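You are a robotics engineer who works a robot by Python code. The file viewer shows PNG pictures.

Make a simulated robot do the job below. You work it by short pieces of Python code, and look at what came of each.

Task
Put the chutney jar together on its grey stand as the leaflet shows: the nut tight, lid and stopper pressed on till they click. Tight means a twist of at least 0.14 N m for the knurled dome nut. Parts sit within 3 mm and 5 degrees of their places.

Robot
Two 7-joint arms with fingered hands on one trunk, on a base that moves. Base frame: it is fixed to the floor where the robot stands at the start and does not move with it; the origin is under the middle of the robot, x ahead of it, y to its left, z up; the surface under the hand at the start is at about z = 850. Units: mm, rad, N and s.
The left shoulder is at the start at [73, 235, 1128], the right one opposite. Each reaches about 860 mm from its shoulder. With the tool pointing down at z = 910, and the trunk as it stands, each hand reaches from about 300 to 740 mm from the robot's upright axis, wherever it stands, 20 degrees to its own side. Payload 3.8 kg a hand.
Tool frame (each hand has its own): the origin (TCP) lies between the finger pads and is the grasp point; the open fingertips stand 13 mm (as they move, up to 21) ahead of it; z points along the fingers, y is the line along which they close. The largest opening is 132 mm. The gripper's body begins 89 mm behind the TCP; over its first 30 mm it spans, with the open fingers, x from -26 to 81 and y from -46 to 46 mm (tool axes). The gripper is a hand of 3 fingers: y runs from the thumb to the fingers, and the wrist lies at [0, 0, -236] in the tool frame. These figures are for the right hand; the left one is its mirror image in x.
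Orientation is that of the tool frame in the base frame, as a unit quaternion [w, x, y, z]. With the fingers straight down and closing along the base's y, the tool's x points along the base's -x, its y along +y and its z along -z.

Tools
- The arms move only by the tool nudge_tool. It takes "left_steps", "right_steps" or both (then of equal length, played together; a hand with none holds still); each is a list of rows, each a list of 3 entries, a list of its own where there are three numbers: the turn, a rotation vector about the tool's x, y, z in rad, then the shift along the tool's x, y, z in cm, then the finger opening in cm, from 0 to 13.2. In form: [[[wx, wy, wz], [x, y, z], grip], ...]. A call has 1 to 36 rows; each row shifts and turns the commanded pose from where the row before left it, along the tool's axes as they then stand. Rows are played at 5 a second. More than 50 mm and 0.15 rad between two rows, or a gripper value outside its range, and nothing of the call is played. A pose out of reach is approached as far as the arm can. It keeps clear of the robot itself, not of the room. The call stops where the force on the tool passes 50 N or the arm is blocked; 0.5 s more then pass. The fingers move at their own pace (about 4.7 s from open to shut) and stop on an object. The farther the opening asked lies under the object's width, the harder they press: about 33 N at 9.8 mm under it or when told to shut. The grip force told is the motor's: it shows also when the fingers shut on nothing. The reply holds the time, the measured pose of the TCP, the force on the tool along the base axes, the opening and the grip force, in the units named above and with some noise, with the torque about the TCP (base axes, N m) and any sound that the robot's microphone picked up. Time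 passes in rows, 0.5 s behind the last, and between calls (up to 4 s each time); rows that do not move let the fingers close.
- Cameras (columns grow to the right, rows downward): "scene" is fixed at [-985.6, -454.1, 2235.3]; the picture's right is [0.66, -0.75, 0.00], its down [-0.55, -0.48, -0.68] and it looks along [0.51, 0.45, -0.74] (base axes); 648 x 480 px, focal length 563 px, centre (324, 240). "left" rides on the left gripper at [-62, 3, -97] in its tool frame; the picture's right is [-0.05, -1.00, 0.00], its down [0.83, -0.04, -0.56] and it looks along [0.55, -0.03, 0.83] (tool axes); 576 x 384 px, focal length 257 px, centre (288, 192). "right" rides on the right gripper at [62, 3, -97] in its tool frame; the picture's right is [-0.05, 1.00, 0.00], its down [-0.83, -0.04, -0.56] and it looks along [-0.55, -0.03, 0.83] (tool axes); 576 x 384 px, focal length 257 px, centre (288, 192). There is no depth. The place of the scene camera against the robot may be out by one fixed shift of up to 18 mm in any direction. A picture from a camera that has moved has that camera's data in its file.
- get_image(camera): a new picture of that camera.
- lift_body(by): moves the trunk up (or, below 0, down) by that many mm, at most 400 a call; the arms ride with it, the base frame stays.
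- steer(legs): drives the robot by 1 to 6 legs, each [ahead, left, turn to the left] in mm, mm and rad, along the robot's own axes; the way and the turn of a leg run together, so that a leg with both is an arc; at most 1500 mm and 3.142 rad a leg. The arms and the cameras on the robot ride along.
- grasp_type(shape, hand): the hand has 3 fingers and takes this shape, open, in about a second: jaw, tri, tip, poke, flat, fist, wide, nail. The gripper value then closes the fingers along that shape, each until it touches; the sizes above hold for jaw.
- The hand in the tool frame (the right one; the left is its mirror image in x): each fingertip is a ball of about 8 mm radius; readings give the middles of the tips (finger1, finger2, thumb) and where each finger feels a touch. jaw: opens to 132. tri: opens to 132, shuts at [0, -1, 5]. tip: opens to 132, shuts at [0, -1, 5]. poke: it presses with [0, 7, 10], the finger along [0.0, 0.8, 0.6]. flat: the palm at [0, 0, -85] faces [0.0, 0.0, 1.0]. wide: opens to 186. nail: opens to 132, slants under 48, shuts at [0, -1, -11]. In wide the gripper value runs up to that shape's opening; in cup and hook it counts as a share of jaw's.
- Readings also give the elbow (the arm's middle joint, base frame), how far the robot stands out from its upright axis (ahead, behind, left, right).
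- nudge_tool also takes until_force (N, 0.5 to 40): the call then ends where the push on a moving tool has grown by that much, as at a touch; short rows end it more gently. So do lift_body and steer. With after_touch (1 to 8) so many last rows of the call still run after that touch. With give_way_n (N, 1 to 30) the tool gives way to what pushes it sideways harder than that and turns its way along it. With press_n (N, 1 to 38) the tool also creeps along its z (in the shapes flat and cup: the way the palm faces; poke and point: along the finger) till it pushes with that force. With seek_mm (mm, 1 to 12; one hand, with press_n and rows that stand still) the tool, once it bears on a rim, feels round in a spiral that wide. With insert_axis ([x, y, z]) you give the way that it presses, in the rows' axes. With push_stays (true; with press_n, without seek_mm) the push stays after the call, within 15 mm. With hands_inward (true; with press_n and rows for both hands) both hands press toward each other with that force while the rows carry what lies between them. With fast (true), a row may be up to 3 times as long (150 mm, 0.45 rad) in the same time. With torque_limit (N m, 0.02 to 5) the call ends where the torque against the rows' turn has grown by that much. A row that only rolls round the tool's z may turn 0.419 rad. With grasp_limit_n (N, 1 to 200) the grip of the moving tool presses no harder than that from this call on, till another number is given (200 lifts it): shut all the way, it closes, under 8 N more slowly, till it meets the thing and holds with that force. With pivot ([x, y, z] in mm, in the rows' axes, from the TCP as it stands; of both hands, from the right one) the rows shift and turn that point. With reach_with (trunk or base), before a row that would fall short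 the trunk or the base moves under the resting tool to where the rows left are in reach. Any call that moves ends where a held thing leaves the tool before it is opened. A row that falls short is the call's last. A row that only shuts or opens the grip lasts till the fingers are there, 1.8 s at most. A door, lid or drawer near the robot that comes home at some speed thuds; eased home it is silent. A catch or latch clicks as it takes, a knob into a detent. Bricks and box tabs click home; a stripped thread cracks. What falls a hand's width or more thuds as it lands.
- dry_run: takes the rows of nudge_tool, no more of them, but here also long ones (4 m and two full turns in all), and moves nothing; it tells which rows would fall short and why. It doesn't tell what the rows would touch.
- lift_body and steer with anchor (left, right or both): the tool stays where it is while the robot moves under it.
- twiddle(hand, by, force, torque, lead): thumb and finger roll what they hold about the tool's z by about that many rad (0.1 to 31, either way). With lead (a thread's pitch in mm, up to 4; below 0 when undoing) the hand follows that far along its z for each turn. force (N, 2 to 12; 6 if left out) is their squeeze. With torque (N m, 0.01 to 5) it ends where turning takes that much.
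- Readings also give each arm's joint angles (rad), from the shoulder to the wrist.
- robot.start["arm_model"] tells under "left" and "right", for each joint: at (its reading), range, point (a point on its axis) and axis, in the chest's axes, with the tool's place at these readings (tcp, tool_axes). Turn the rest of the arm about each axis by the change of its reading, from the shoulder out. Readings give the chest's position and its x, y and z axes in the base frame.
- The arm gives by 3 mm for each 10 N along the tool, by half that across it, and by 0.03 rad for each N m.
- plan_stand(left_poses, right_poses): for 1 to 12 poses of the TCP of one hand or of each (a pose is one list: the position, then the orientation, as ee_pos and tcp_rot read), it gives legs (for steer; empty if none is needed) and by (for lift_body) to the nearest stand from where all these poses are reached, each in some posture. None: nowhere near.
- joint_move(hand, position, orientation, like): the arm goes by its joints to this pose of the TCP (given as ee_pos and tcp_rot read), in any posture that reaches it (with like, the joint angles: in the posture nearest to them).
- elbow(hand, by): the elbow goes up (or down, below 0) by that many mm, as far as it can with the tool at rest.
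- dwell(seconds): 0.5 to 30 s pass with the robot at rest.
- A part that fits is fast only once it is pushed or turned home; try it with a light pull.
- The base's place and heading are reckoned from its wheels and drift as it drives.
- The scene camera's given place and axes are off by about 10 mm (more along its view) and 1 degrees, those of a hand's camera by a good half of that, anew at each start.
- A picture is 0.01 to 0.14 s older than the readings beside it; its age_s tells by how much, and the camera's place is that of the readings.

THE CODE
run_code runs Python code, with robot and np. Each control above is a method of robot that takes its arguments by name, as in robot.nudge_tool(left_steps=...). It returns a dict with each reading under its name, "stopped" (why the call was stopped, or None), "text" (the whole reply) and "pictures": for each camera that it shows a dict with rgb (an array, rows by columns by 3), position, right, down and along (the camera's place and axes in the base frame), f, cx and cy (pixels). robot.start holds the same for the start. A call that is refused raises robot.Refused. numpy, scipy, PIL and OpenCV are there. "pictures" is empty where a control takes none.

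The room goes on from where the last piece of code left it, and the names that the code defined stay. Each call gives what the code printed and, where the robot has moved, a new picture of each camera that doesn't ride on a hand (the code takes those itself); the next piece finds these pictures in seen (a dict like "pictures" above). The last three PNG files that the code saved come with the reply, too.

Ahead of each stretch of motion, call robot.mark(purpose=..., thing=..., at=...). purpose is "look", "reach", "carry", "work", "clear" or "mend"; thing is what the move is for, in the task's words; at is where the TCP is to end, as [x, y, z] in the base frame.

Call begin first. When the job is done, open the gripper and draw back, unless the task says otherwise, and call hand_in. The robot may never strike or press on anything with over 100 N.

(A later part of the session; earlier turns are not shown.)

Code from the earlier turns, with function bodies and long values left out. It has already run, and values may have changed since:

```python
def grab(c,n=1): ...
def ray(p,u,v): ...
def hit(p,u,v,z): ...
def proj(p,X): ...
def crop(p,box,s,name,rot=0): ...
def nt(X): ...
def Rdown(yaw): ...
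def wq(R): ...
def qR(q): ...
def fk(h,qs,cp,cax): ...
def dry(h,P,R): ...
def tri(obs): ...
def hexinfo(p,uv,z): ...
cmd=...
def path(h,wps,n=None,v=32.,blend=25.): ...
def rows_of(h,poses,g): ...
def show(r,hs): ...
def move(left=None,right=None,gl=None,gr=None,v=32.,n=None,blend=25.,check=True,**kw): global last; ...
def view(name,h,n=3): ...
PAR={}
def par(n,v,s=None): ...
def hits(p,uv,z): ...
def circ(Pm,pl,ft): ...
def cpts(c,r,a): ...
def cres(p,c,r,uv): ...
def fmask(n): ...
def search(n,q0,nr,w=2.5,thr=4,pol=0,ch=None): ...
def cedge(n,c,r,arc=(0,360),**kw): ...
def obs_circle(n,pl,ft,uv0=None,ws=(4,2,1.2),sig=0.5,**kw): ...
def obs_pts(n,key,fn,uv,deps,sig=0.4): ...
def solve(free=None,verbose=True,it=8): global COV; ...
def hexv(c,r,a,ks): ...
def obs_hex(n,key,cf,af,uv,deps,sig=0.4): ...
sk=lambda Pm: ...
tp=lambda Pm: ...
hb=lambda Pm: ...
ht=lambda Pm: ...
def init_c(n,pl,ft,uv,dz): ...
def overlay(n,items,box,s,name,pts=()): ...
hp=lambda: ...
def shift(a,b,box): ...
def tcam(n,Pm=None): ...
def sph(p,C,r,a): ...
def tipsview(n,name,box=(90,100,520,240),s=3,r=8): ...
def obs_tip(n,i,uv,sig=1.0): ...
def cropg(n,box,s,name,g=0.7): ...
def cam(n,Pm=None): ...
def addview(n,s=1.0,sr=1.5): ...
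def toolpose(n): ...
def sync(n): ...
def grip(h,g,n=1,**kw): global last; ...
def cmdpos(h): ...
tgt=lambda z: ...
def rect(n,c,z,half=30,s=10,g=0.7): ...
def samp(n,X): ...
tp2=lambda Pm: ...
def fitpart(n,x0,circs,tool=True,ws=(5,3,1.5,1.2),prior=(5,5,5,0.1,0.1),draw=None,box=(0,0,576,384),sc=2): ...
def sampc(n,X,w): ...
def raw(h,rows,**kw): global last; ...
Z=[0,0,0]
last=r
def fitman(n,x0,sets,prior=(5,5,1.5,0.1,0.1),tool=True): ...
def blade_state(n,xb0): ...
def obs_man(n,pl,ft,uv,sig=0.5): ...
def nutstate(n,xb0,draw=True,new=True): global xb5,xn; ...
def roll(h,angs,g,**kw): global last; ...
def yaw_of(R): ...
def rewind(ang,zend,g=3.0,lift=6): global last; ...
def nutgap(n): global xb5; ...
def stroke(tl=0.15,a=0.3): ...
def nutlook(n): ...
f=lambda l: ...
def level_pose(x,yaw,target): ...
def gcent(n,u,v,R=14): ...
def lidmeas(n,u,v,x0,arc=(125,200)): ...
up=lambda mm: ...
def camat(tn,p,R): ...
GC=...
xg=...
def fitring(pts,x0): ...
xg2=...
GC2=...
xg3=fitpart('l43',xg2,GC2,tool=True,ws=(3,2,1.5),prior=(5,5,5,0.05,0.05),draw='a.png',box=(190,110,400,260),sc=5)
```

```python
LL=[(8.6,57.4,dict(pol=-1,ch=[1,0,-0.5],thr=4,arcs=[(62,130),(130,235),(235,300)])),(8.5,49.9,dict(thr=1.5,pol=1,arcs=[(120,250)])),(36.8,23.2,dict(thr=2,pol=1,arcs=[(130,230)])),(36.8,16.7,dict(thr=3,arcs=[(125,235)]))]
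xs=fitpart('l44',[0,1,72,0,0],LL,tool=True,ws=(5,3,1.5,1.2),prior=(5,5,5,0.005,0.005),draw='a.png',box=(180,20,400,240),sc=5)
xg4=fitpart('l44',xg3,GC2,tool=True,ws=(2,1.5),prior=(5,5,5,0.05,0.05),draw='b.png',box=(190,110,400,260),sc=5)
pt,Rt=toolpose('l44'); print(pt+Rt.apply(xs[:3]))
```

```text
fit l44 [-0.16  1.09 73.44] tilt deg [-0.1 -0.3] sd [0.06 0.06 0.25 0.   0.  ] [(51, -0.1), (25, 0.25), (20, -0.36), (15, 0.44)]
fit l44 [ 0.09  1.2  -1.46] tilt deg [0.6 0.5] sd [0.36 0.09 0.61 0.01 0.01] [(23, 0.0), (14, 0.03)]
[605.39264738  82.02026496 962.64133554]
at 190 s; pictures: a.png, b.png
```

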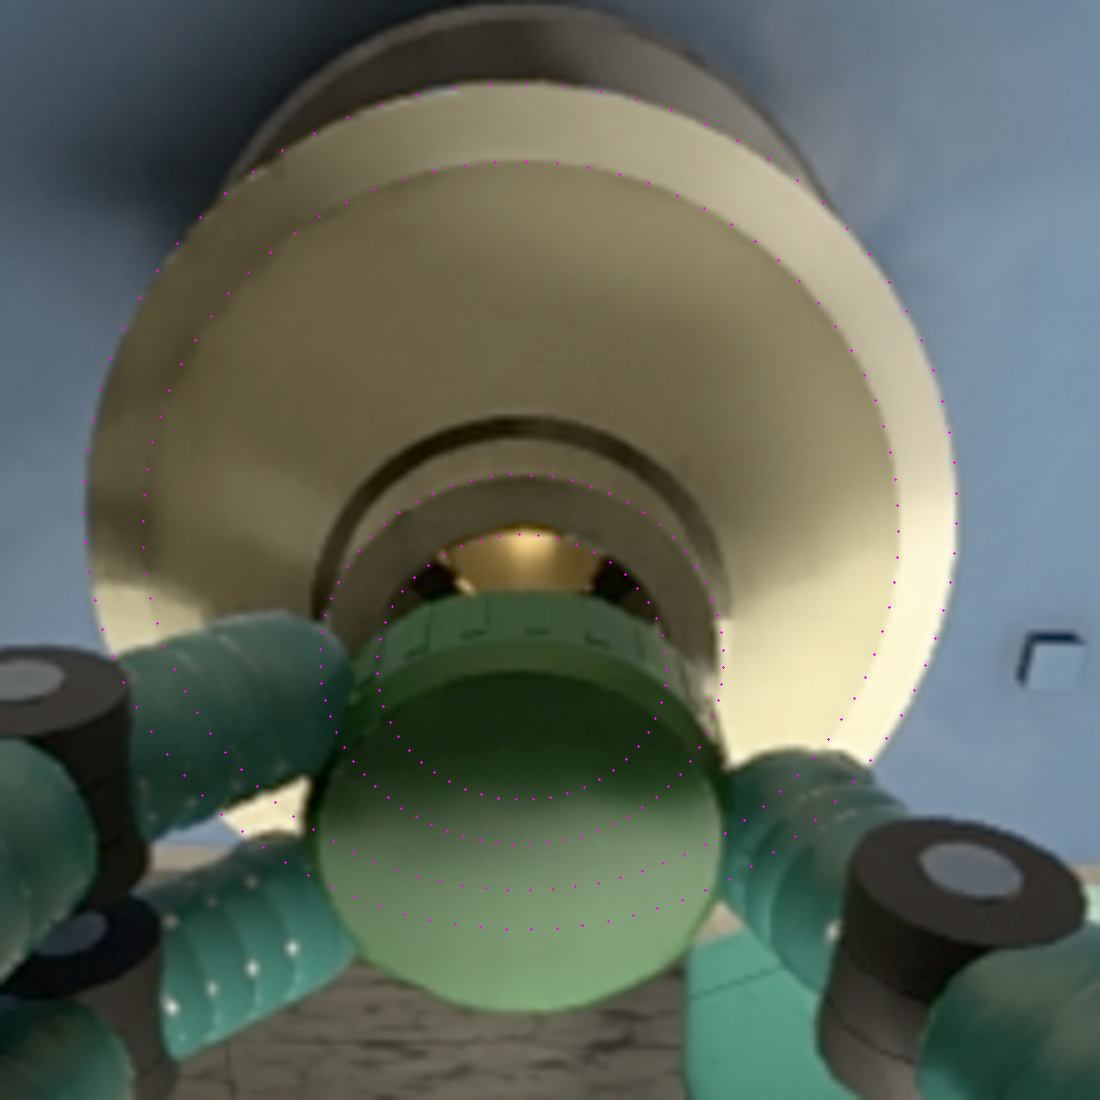

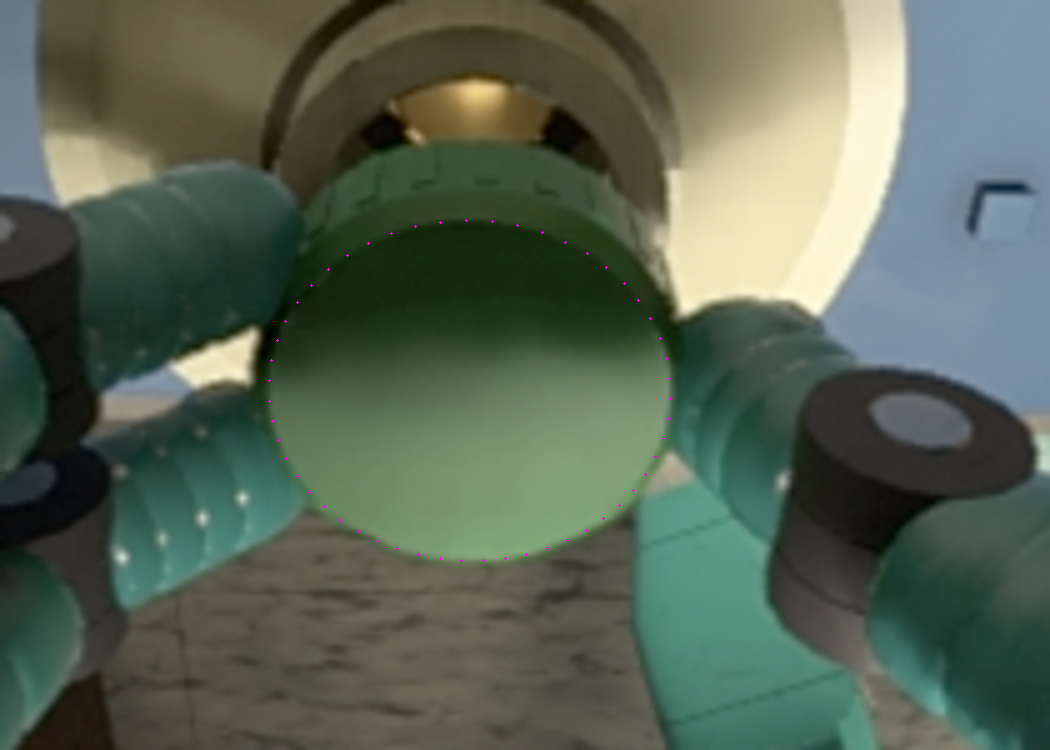

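```python
r=raw('left',[[Z,[0,0,d/10],0] for d in (7,6,3)])
view('l45','left'); addview('l45'); view('r47','right'); addview('r47')
LL2=LL[:3]
xs2=fitpart('l45',xs-[0,0,16,0,0],LL2,tool=True,ws=(5,3,1.5,1.2),prior=(5,5,5,0.005,0.005),draw='a.png',box=(180,20,400,240),sc=5)
cropg('r47',(496,60,576,180),9,'b.png',0.6)
```

```text
t 190.9 stopped None
  left pos [604.9, 79.1, 1018.2] cmd [ 604.5   79.7 1018.3] rot [-0.001, 0.196, 0.981, 0.0] F [0.4, -0.3, 0.0] T [0.03, 0.01, 0.0] w 33.1 gf 13.7
    tips [[-12.3, 24.3, 5.4], [12.5, 23.8, 5.0], [-0.4, -24.2, 4.4]] elbow [510.3, 356.2, 1207.7] t=518 q [2.026, 0.937, -1.187, 1.794, -1.312, 1.709, -0.628]
  > left_touch: [[-10.7, 18.2, 5.3], [9.4, 19.2, 4.9], [-0.2, -18.1, 4.1]]
  > left joints allow a turn about the tool's z of: [2.269, -4.189]
l45 cam [ 664.7   58.6 1115.3] mount [-62.9   4.  -97.2]
r47 cam [ 547.9 -108.1 1185.8] mount [ 61.8   3.4 -96.4]
fit l45 [ 1.95  2.04 57.47] tilt deg [ 0.3 -1.3] sd [0.07 0.09 0.38 0.   0.  ] [(47, -0.28), (24, 0.11), (20, -0.11)]
at 191 s; pictures: scene, a.png, b.png
```

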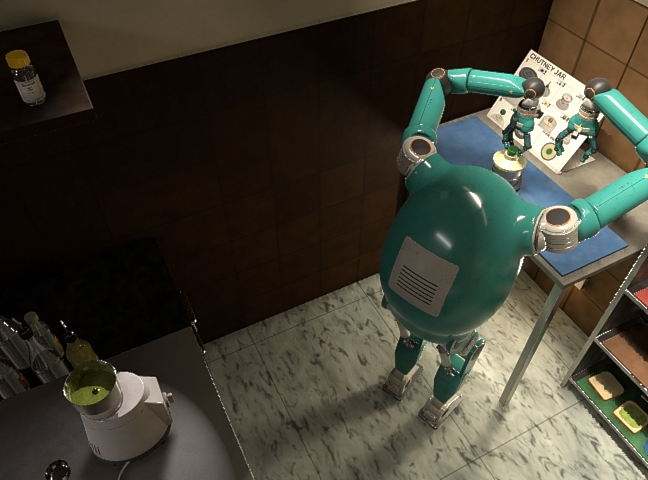

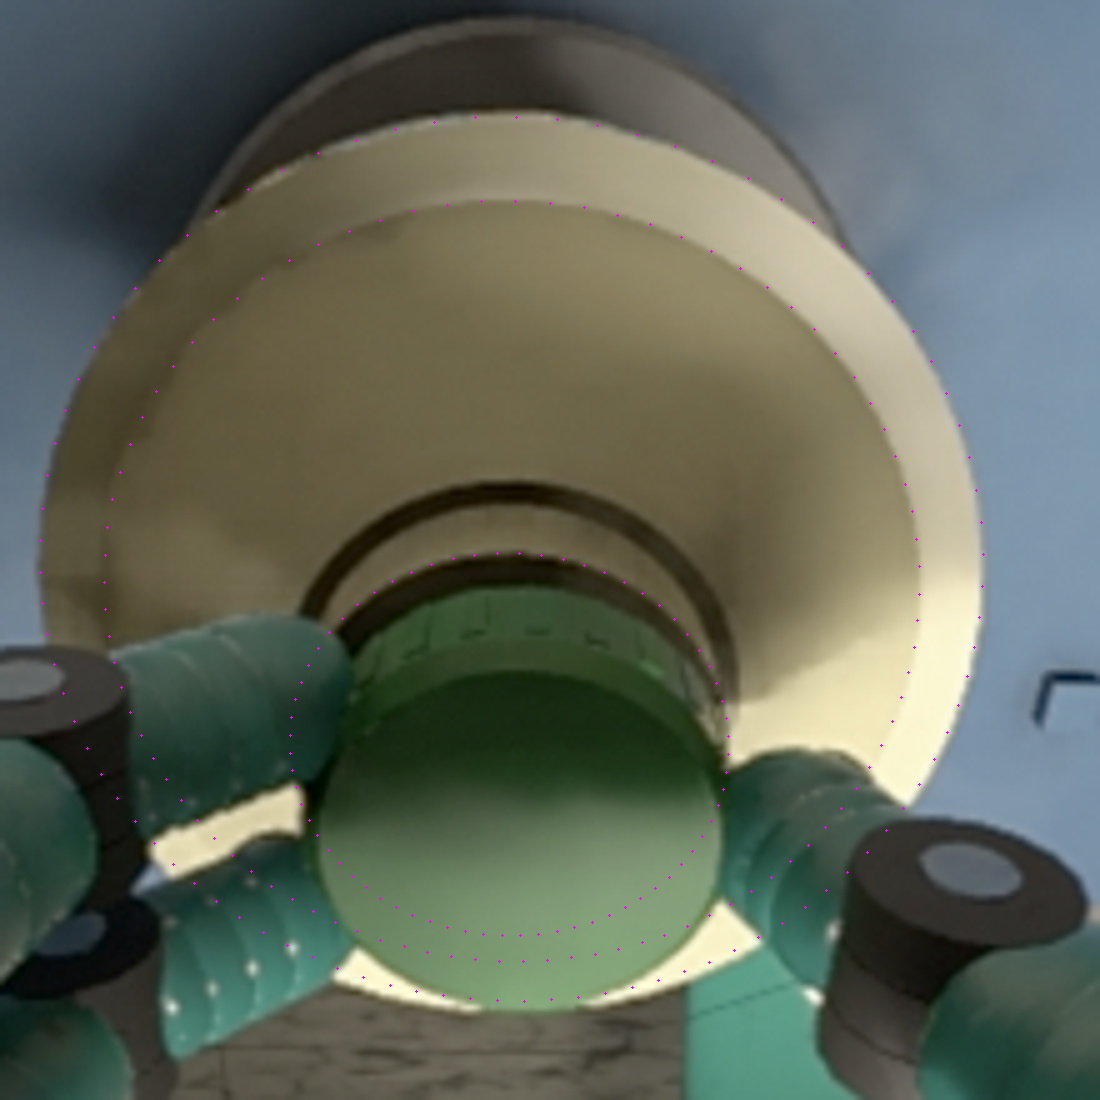

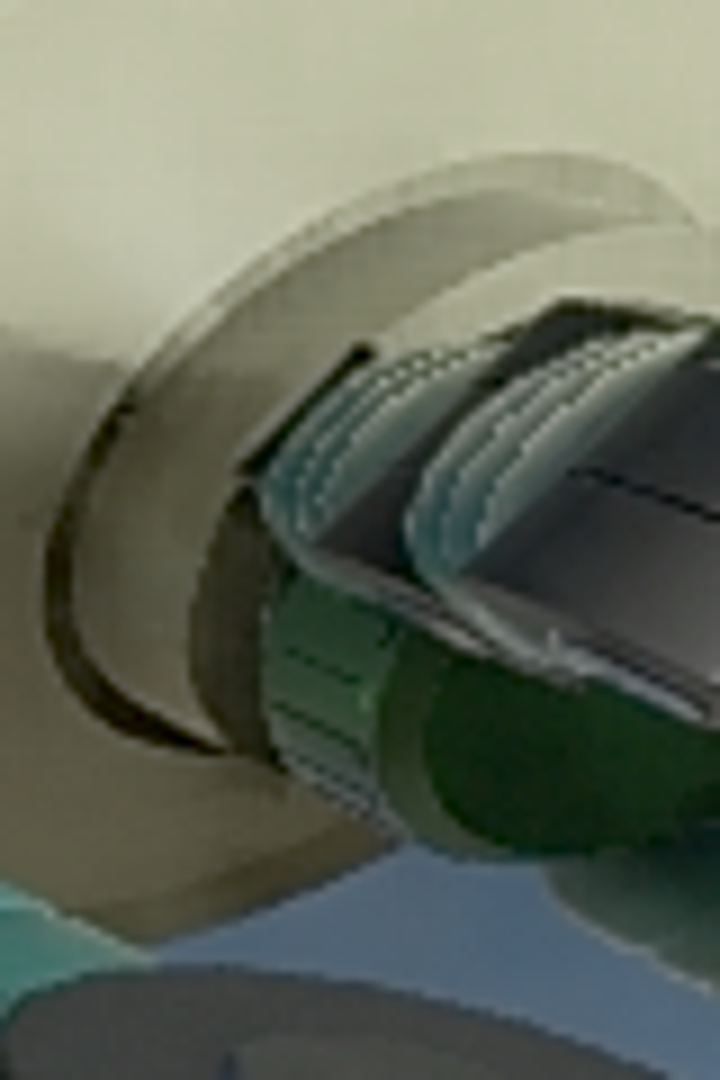

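```python
LL3=LL[:2]+[(36.8,23.2,dict(thr=2,pol=1,arcs=[(130,230)])),(23.8,26,dict(thr=2,pol=1,arcs=[(125,240)]))]
for n,x0 in [('l44',xs),('l45',xs2)]:
    x0=np.r_[x0[:3],0,0]
    for L in (LL3,LL3[:2],LL3[2:]):
        x=fitpart(n,x0,L,tool=True,ws=(3,1.5,1.2),prior=(5,5,5 if len(L)>2 or L[0][1]>50 else 0.05,0.0002,0.0002))
        if L is LL3: x0=x
```

```text
fit l44 [-0.06  1.14 72.89] tilt deg [-0. -0.] sd [0.04 0.06 0.2  0.   0.  ] [(51, -0.19), (25, 0.36), (20, -0.38), (25, -0.09)]
fit l44 [-0.14  1.13 73.41] tilt deg [-0. -0.] sd [0.05 0.07 0.24 0.   0.  ] [(51, -0.09), (25, 0.21)]
fit l44 [ 0.04  1.05 72.89] tilt deg [-0. -0.] sd [0.05 0.09 0.05 0.   0.  ] [(20, -0.2), (25, 0.15)]
fit l45 [ 2.18  2.29 55.76] tilt deg [-0. -0.] sd [0.05 0.06 0.22 0.   0.  ] [(42, -0.33), (25, 0.42), (19, -0.43), (25, 0.06)]
fit l45 [ 2.23  1.89 58.08] tilt deg [-0. -0.] sd [0.06 0.07 0.29 0.   0.  ] [(51, -0.06), (24, 0.06)]
fit l45 [ 2.31  2.15 55.75] tilt deg [-0. -0.] sd [0.05 0.08 0.05 0.   0.  ] [(20, -0.21), (25, 0.17)]
at 191 s; pictures: none, as the robot has not moved
```

```python
r=raw('left',[[Z,[0.17,0.08,0.05],0]])
view('l46','left'); addview('l46')
xs3=fitpart('l46',[0.4,1.3,56.3,0,0],LL3,tool=True,ws=(5,3,1.5,1.2),prior=(5,5,5,0.0002,0.0002),draw='a.png',box=(180,20,400,240),sc=4)
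```

```text
t 191.4 stopped None
  left pos [605.0, 80.4, 1017.0] cmd [ 603.5   81.  1018.3] rot [0.0, 0.196, 0.981, 0.0] F [0.5, -1.3, -0.1] T [0.0, -0.02, 0.03] w 33.1 gf 14.2
    tips [[-12.3, 24.3, 5.4], [12.5, 23.8, 5.0], [-0.4, -24.2, 4.4]] elbow [510.9, 361.2, 1205.8] t=523 q [2.025, 0.944, -1.185, 1.803, -1.311, 1.707, -0.625]
  > left_touch: [[-10.1, 18.8, 4.8], [8.2, 19.6, 5.1], [0.3, -17.9, 3.1]]
  > left joints allow a turn about the tool's z of: [2.269, -4.189]
l46 cam [ 662.8   60.9 1116.7] mount [-60.9   4.2 -99.7]
fit l46 [ 0.41  1.39 55.86] tilt deg [-0. -0.] sd [0.05 0.06 0.2  0.   0.  ] [(44, -0.22), (24, 0.42), (20, -0.36), (25, -0.05)]
at 191 s; pictures: scene, a.png
```

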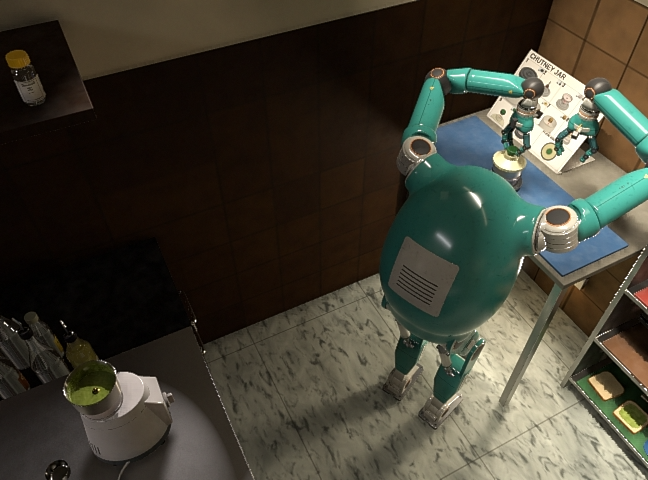

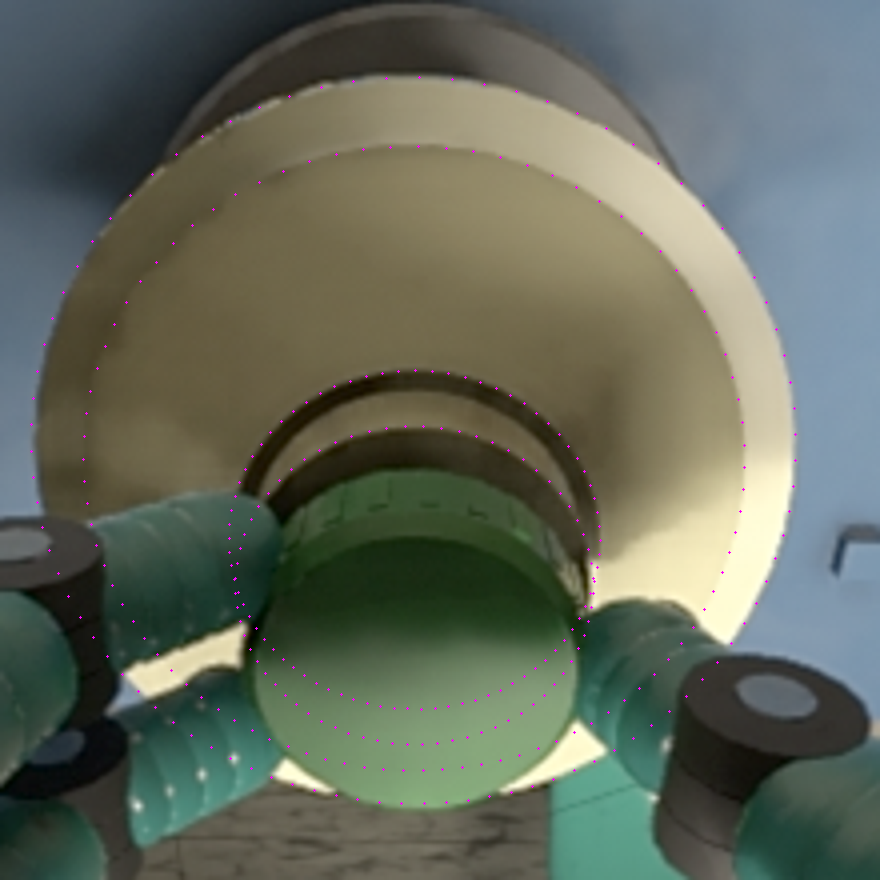

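```python
r=raw('left',[[Z,[0.02,0.01,0.12],0]]*2+[[Z,[0,0,0.12],0]]*9,until_force=4)
view('l47','left'); addview('l47'); view('r48','right'); addview('r48')
dz=1017.5-last['left_ee_pos'][2]
xs4=fitpart('l47',[0.2,1.3,55.9-dz,0,0],LL3,tool=True,ws=(5,3,1.5,1.2),prior=(5,5,5,0.0002,0.0002),draw='a.png',box=(170,20,400,240),sc=4)
xg5=fitpart('l47',xg4,GC2,tool=True,ws=(3,2,1.5),prior=(5,5,5,0.05,0.05))
cropg('r48',(496,60,576,180),9,'b.png',0.6)
```

```text
t 193.7 stopped stopped in row 9 (left hand): the force on the tool changed by as much as was asked; the commanded pose now lies on the row's line, as far along as the tool got
  left pos [602.7, 81.1, 1009.7] cmd [ 603.    81.4 1010.6] rot [-0.001, 0.197, 0.98, 0.0] F [0.2, -0.8, 0.1] T [0.03, 0.0, -0.02] w 33.1 gf 13.3
    tips [[-11.8, 23.9, 5.5], [12.5, 23.8, 5.0], [-0.4, -24.2, 4.4]] elbow [511.4, 358.8, 1201.4] t=521 q [2.011, 0.946, -1.189, 1.817, -1.323, 1.696, -0.62]
  > left_touch: [[-10.2, 19.2, 4.7], [7.9, 19.3, 5.2], [0.2, -17.9, 3.7]]
  > left joints allow a turn about the tool's z of: [2.269, -3.665]
  > heard: snap
  > stopped in row 9 (left hand): the force on the tool changed by as much as was asked; the commanded pose now lies on the row's line, as far along as the tool got
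l47 cam [ 661.5   60.9 1107.4] mount [-61.8   4.1 -97.8]
r48 cam [ 548.  -108.1 1185.7] mount [ 61.8   3.5 -96.3]
fit l47 [-0.49  1.17 47.66] tilt deg [-0. -0.] sd [0.05 0.06 0.2  0.   0.  ] [(41, -0.32), (24, 0.42), (19, -0.45), (25, 0.05)]
fit l47 [ 0.02  1.15 -0.92] tilt deg [-1.  -1.8] sd [0.42 0.09 0.57 0.02 0.04] [(7, 0.03), (13, -0.01)]
at 194 s; pictures: scene, a.png, b.png
```

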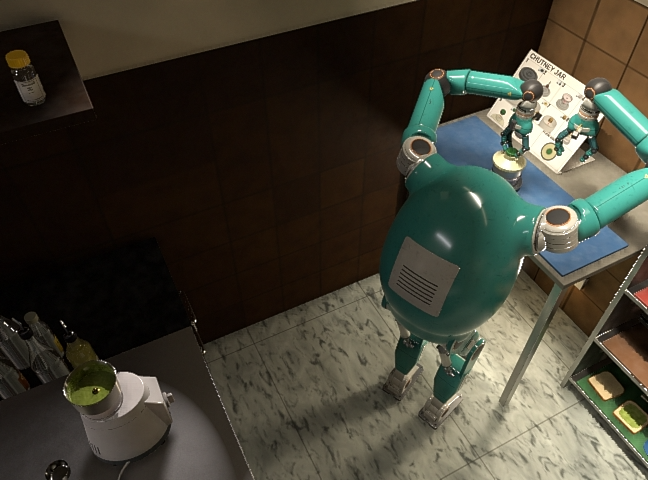

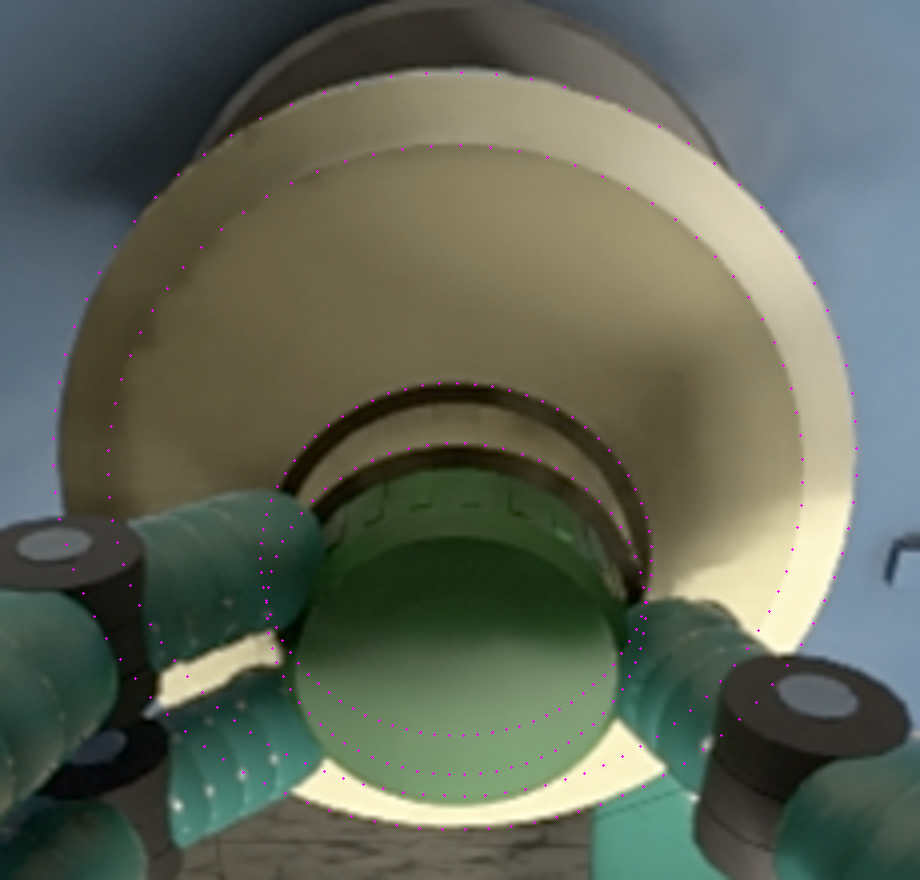

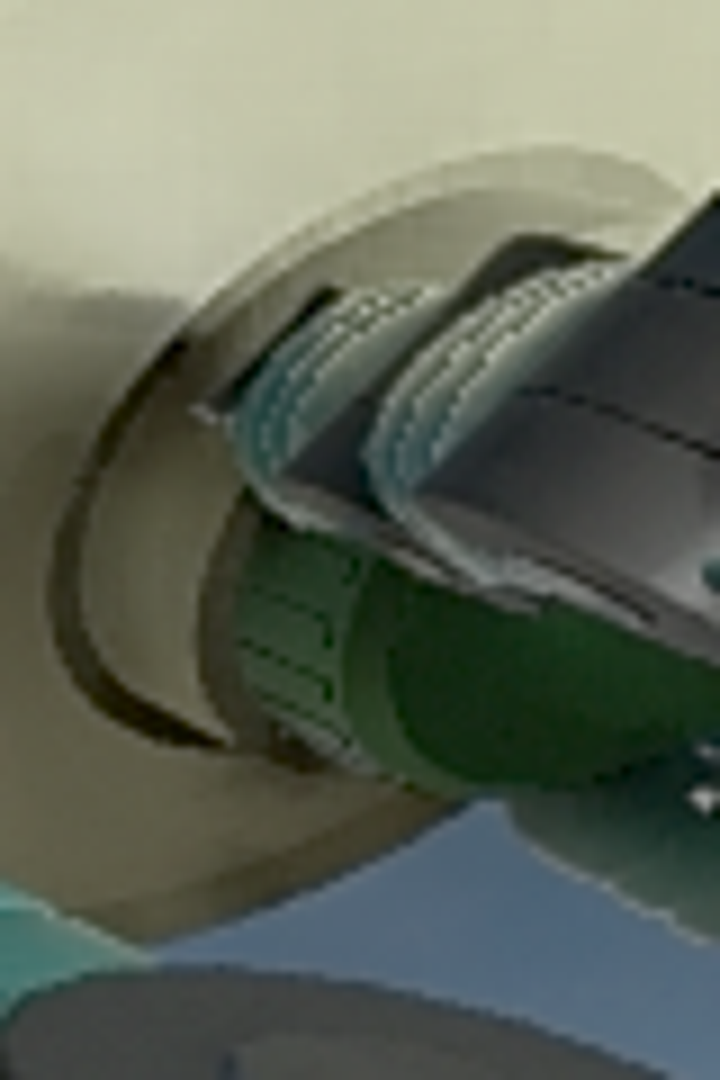

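```python
robot.mark(purpose='work',thing='stopper',at=[603,81,1011])
r=raw('left',[[Z,[0,0,-0.03],0]]*9,until_force=1.2)
view('l48','left'); addview('l48')
xs5=fitpart('l48',xs4,LL3,tool=True,ws=(4,3,1.5,1.2),prior=(5,5,5,0.0002,0.0002),draw='a.png',box=(170,20,400,240),sc=4)
xg6=fitpart('l48',xg4,GC2,tool=True,ws=(3,2,1.5),prior=(5,5,5,0.05,0.05))
```

```text
t 194.8 stopped stopped in row 3 (left hand): the force on the tool changed by as much as was asked; the commanded pose now lies on the row's line, as far along as the tool got
  left pos [602.8, 81.1, 1009.8] cmd [ 603.    81.4 1010.3] rot [-0.001, 0.197, 0.98, 0.0] F [0.1, -0.9, 0.4] T [0.05, -0.03, 0.03] w 33.1 gf 13.7
    tips [[-11.8, 23.9, 5.5], [12.5, 23.8, 5.0], [-0.4, -24.2, 4.4]] elbow [511.4, 358.8, 1201.4] t=521 q [2.009, 0.946, -1.189, 1.817, -1.323, 1.696, -0.621]
  > left_touch: [[-9.8, 18.9, 5.3], [9.2, 19.5, 4.7], [-0.4, -18.1, 3.5]]
  > left joints allow a turn about the tool's z of: [2.269, -3.665]
  > stopped in row 3 (left hand): the force on the tool changed by as much as was asked; the commanded pose now lies on the row's line, as far along as the tool got
l48 cam [ 661.6   61.  1107.4] mount [-61.8   4.1 -97.7]
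fit l48 [-0.35  1.06 47.83] tilt deg [-0. -0.] sd [0.04 0.06 0.19 0.   0.  ] [(42, -0.32), (24, 0.43), (19, -0.44), (25, -0.06)]
fit l48 [-0.05  1.1  -1.14] tilt deg [-0.5 -1.4] sd [0.36 0.09 0.56 0.02 0.03] [(7, 0.12), (13, -0.03)]
at 195 s; pictures: scene, a.png
```

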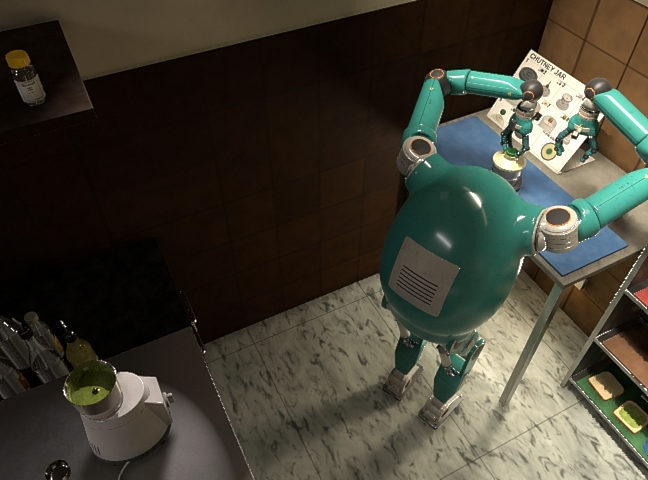

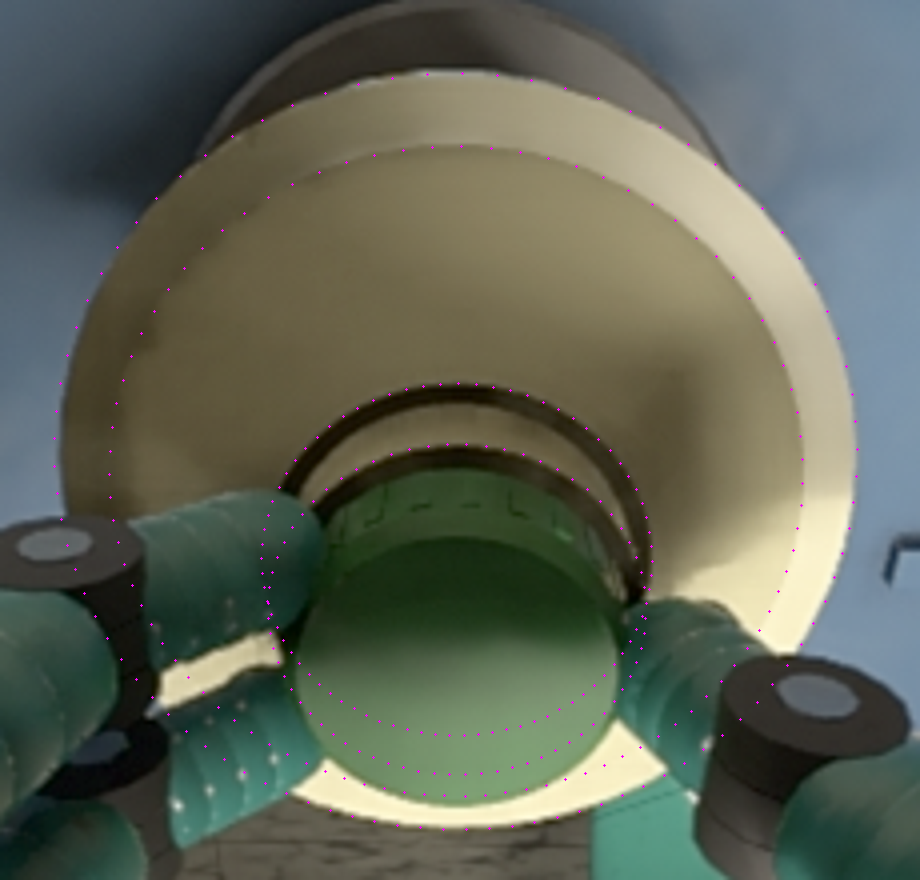

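```python
view('r49','right'); addview('r49')
LR=[(8.6,57.4,dict(pol=-1,ch=[1,0,0],thr=4,arcs=[(150,320)])),(23.8,26,dict(thr=2,arcs=[(200,350)]))]
def jar_r(n):
    obs_circle(n,'stand','srim',pol=-1,ch=[1,0,-1],ws=(3,2,1.2),thr=2,arc=(160,310))
    obs_pts(n,'leafc',lambda Pm:Pm['leafc'][None],gcent(n,368,245),['leafc'],0.25)
    solve(verbose=['stand'])
    return fitpart(n,[604.8,81.5,961.9,0,0],LR,tool=False,ws=(4,2,1.2),prior=(5,5,0.2,0.002,0.002),draw='a.png',box=(380,0,576,190),sc=5)
jar_r('r45'); jar_r('r49')
```

```text
r49 cam [ 548.  -108.2 1185.8] mount [ 61.8   3.4 -96.3]
r45 stand srim n 60 c [604.6  81.1 881.3] r 65.19 rms 0.20
stand [604.47  81.02] +- [0.3 0.3]
bad {('L1', 'sock'): 1.1, ('R1', 'tip'): 1.8, ('l2', 'hb'): 1.3, ('l2', 'ht'): 1.2, ('r3', 'tip'): 1.1, ('R0', 'lid', 'lt'): 1.1, ('r3', 'lid', 'lb'): 1.1}
fit r45 [604.55  82.89 961.53] tilt deg [ 0. -0.] sd [0.11 0.31 0.4  0.   0.  ] [(29, -0.09), (33, 0.07)]
r49 stand srim n 56 c [605.3  80.1 881.3] r 65.18 rms 0.28
stand [604.51  81.01] +- [0.3 0.3]
bad {('L1', 'sock'): 1.1, ('R1', 'tip'): 1.8, ('l2', 'hb'): 1.3, ('l2', 'ht'): 1.2, ('r3', 'tip'): 1.1, ('R0', 'lid', 'lt'): 1.1, ('r3', 'lid', 'lb'): 1.1}
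fit r49 [604.05  82.98 961.72] tilt deg [-0. -0.] sd [0.1  0.22 0.26 0.   0.  ] [(30, -0.09), (33, 0.15)]
at 195 s; pictures: a.png
```

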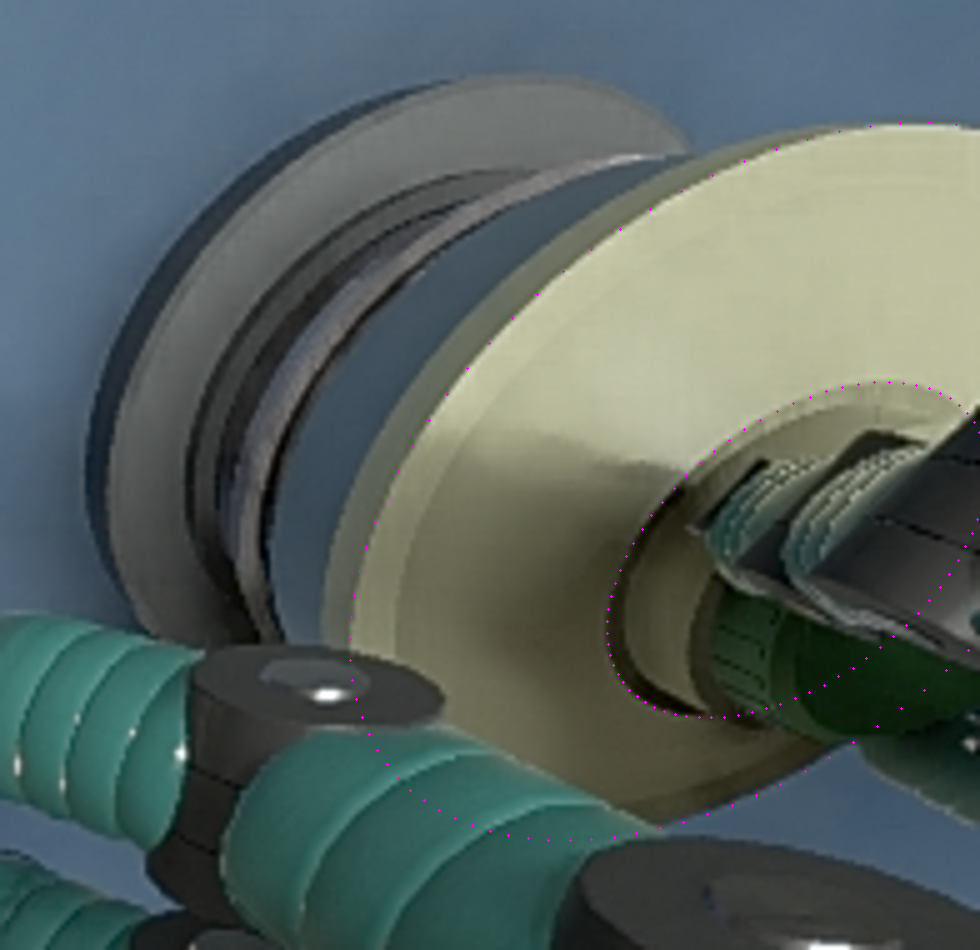

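```python
robot.mark(purpose='clear',thing='stopper',at=[660,200,1085])
r=grip('left',5.2,1)
cmd['left']['p']=cmdpos('left'); p0=cmd['left']['p'].copy()
if r['left_width']>48:
    r=move(left=[(p0+[0,0,45],None),((660,200,1085),None)],v=32,blend=18)
view('l49','left'); addview('l49'); view('r50','right'); addview('r50')
cropg('l49',(0,0,576,384),2,'a.png',0.8)
cropg('r50',(380,0,576,190),5,'b.png',0.7)
```

```text
t 196.0 stopped None
  left pos [602.7, 81.3, 1010.0] cmd [ 603.    81.4 1010.3] rot [-0.001, 0.197, 0.98, 0.0] F [-0.3, 0.2, 0.1] T [-0.03, -0.02, 0.0] w 51.6 gf 0.0
    tips [[-11.6, 33.9, 4.8], [11.5, 33.8, 4.8], [-0.3, -35.7, 4.4]] elbow [509.5, 362.4, 1201.1] t=523 q [2.009, 0.946, -1.189, 1.817, -1.323, 1.696, -0.621]
  > left_mean force: [-0.08, -0.25, -0.15]
  > right_mean force: [0.22, -0.06, -0.45]
  > left joints allow a turn about the tool's z of: [2.269, -3.665]
t 197.9 stopped None
  left pos [660.2, 199.9, 1086.1] cmd [ 660.  200. 1085.] rot [-0.001, 0.197, 0.98, -0.001] F [0.0, -0.2, 0.0] T [0.0, 0.0, -0.01] w 51.6 gf 0.0
    tips [[-11.6, 33.9, 4.8], [11.5, 33.8, 4.8], [-0.3, -35.7, 4.4]] elbow [472.1, 416.8, 1233.7] t=560 q [2.087, 1.161, -1.199, 1.569, -1.262, 1.84, -1.03]
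  > left joints allow a turn about the tool's z of: [1.92, -4.189]
l49 cam [ 719.2  180.2 1182.4] mount [-61.9   4.4 -96.4]
r50 cam [ 548.  -108.2 1185.7] mount [ 61.8   3.4 -96.4]
at 198 s; pictures: scene, a.png, b.png
```

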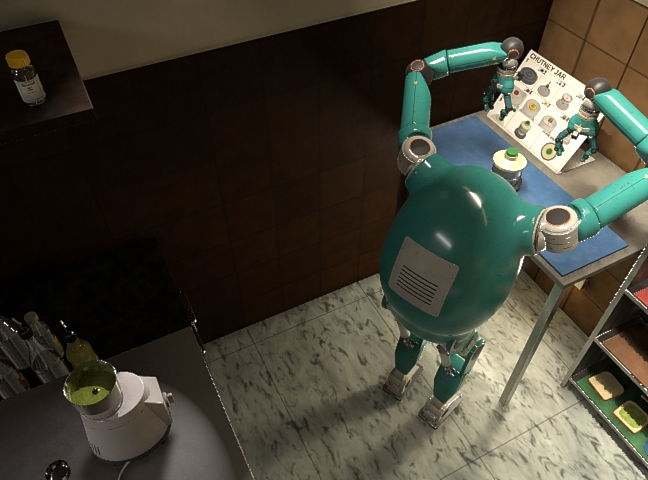

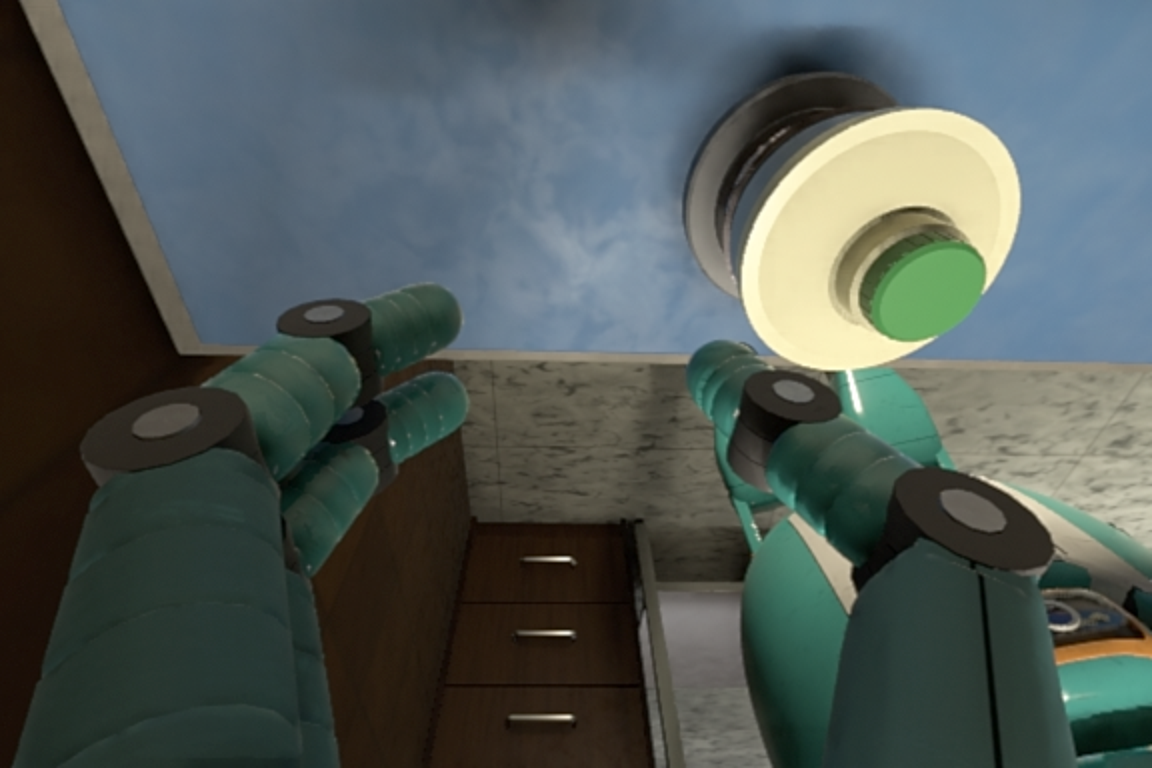

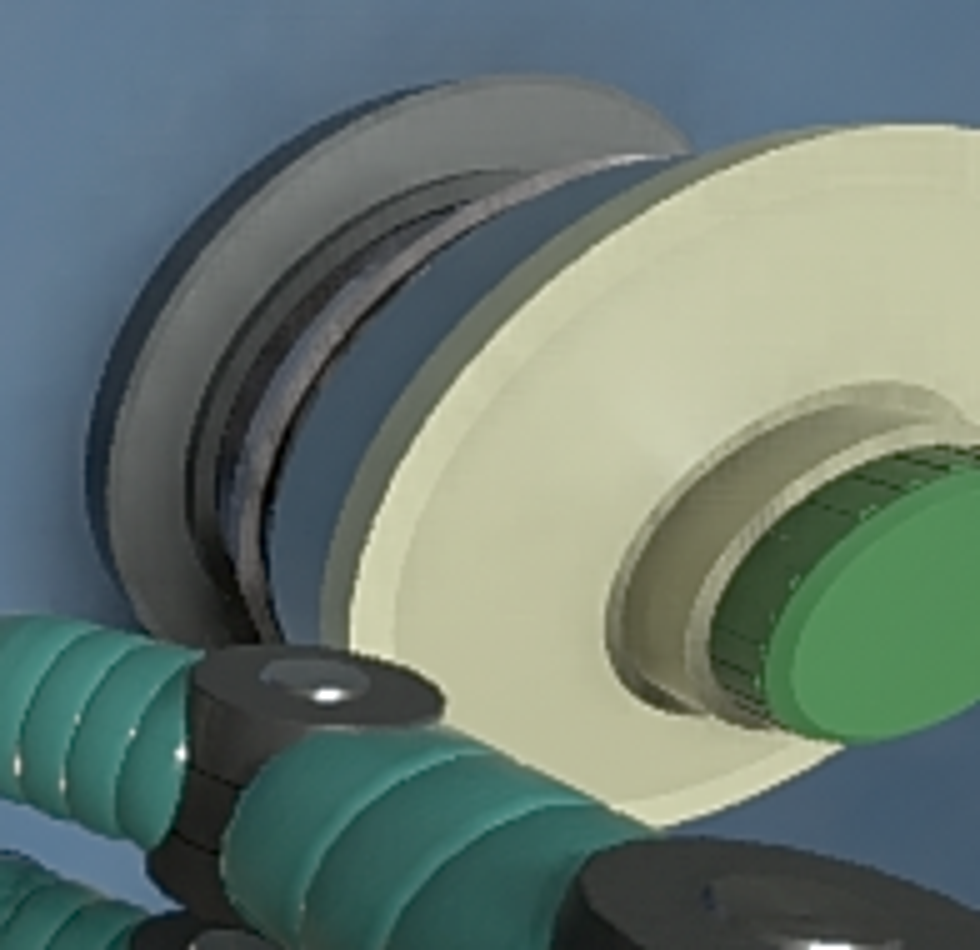

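```python
obs_circle('l49','stand','srim',pol=-1,ch=[1,0,-1],ws=(3,2,1.2),thr=2,arc=(-20,130)); solve(verbose=['stand'])
LF=[(8.6,57.4,dict(pol=-1,ch=[1,0,0],thr=4))]
x1=fitpart('l49',[604.8,81.5,961.9,0,0],LF,tool=False,ws=(4,2,1.2),prior=(5,5,0.3,0.05,0.05))
x2=fitpart('l49',[604.8,81.5,1010.8,0,0],[(-2.5,20.0,dict(pol=-1,ch=[-1,1,0],thr=3))],tool=False,ws=(3,2,1.2),prior=(5,5,0.3,0.05,0.05))
x3=jar_r('r50')
c=np.r_[(x1[:2]+x3[:2])/2,961.9]; print('lid centre',c,'stand',PAR['stand'])
it=[(c+[0,0,8.6],57.4),(c+[0,0,36.8],23.2),(c+[0,0,36.8],20.3),(c+[0,0,48.9],18.14),('stand','srim')]
overlay('l49',it,(335,25,520,195),6,'a.png'); overlay('r50',it,(380,0,576,190),5,'b.png')
cropg('r50',(270,190,470,384),5,'c.png',0.8)
```

```text
l49 stand srim n 47 c [605.4  81.6 881.2] r 64.40 rms 0.26
stand [604.54  80.99] +- [0.3 0.3]
bad {('L1', 'sock'): 1.1, ('R1', 'tip'): 1.8, ('l2', 'hb'): 1.3, ('l2', 'ht'): 1.2, ('r3', 'tip'): 1.1, ('R0', 'lid', 'lt'): 1.1, ('r3', 'lid', 'lb'): 1.1}
fit l49 [602.98  81.22 962.07] tilt deg [-0.2  0.3] sd [0.13 0.13 0.23 0.   0.  ] [(82, 0.04)]
fit l49 [ 602.25   80.54 1010.82] tilt deg [-0.7  0.9] sd [0.2  0.18 0.28 0.01 0.01] [(60, -0.08)]
r50 stand srim n 60 c [605.3  80.2 881.2] r 65.10 rms 0.27
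stand [604.56  80.98] +- [0.3 0.3]
bad {('L1', 'sock'): 1.1, ('R1', 'tip'): 1.8, ('l2', 'hb'): 1.3, ('l2', 'ht'): 1.2, ('r3', 'tip'): 1.1, ('R0', 'lid', 'lt'): 1.1, ('r3', 'lid', 'lb'): 1.1}
fit r50 [604.07  82.46 961.56] tilt deg [ 0. -0.] sd [0.11 0.29 0.38 0.   0.  ] [(30, -0.15), (33, 0.1)]
lid centre [603.52200041  81.83920843 961.9       ] stand [604.56373287  80.97746997]
at 198 s; pictures: a.png, b.png, c.png
```

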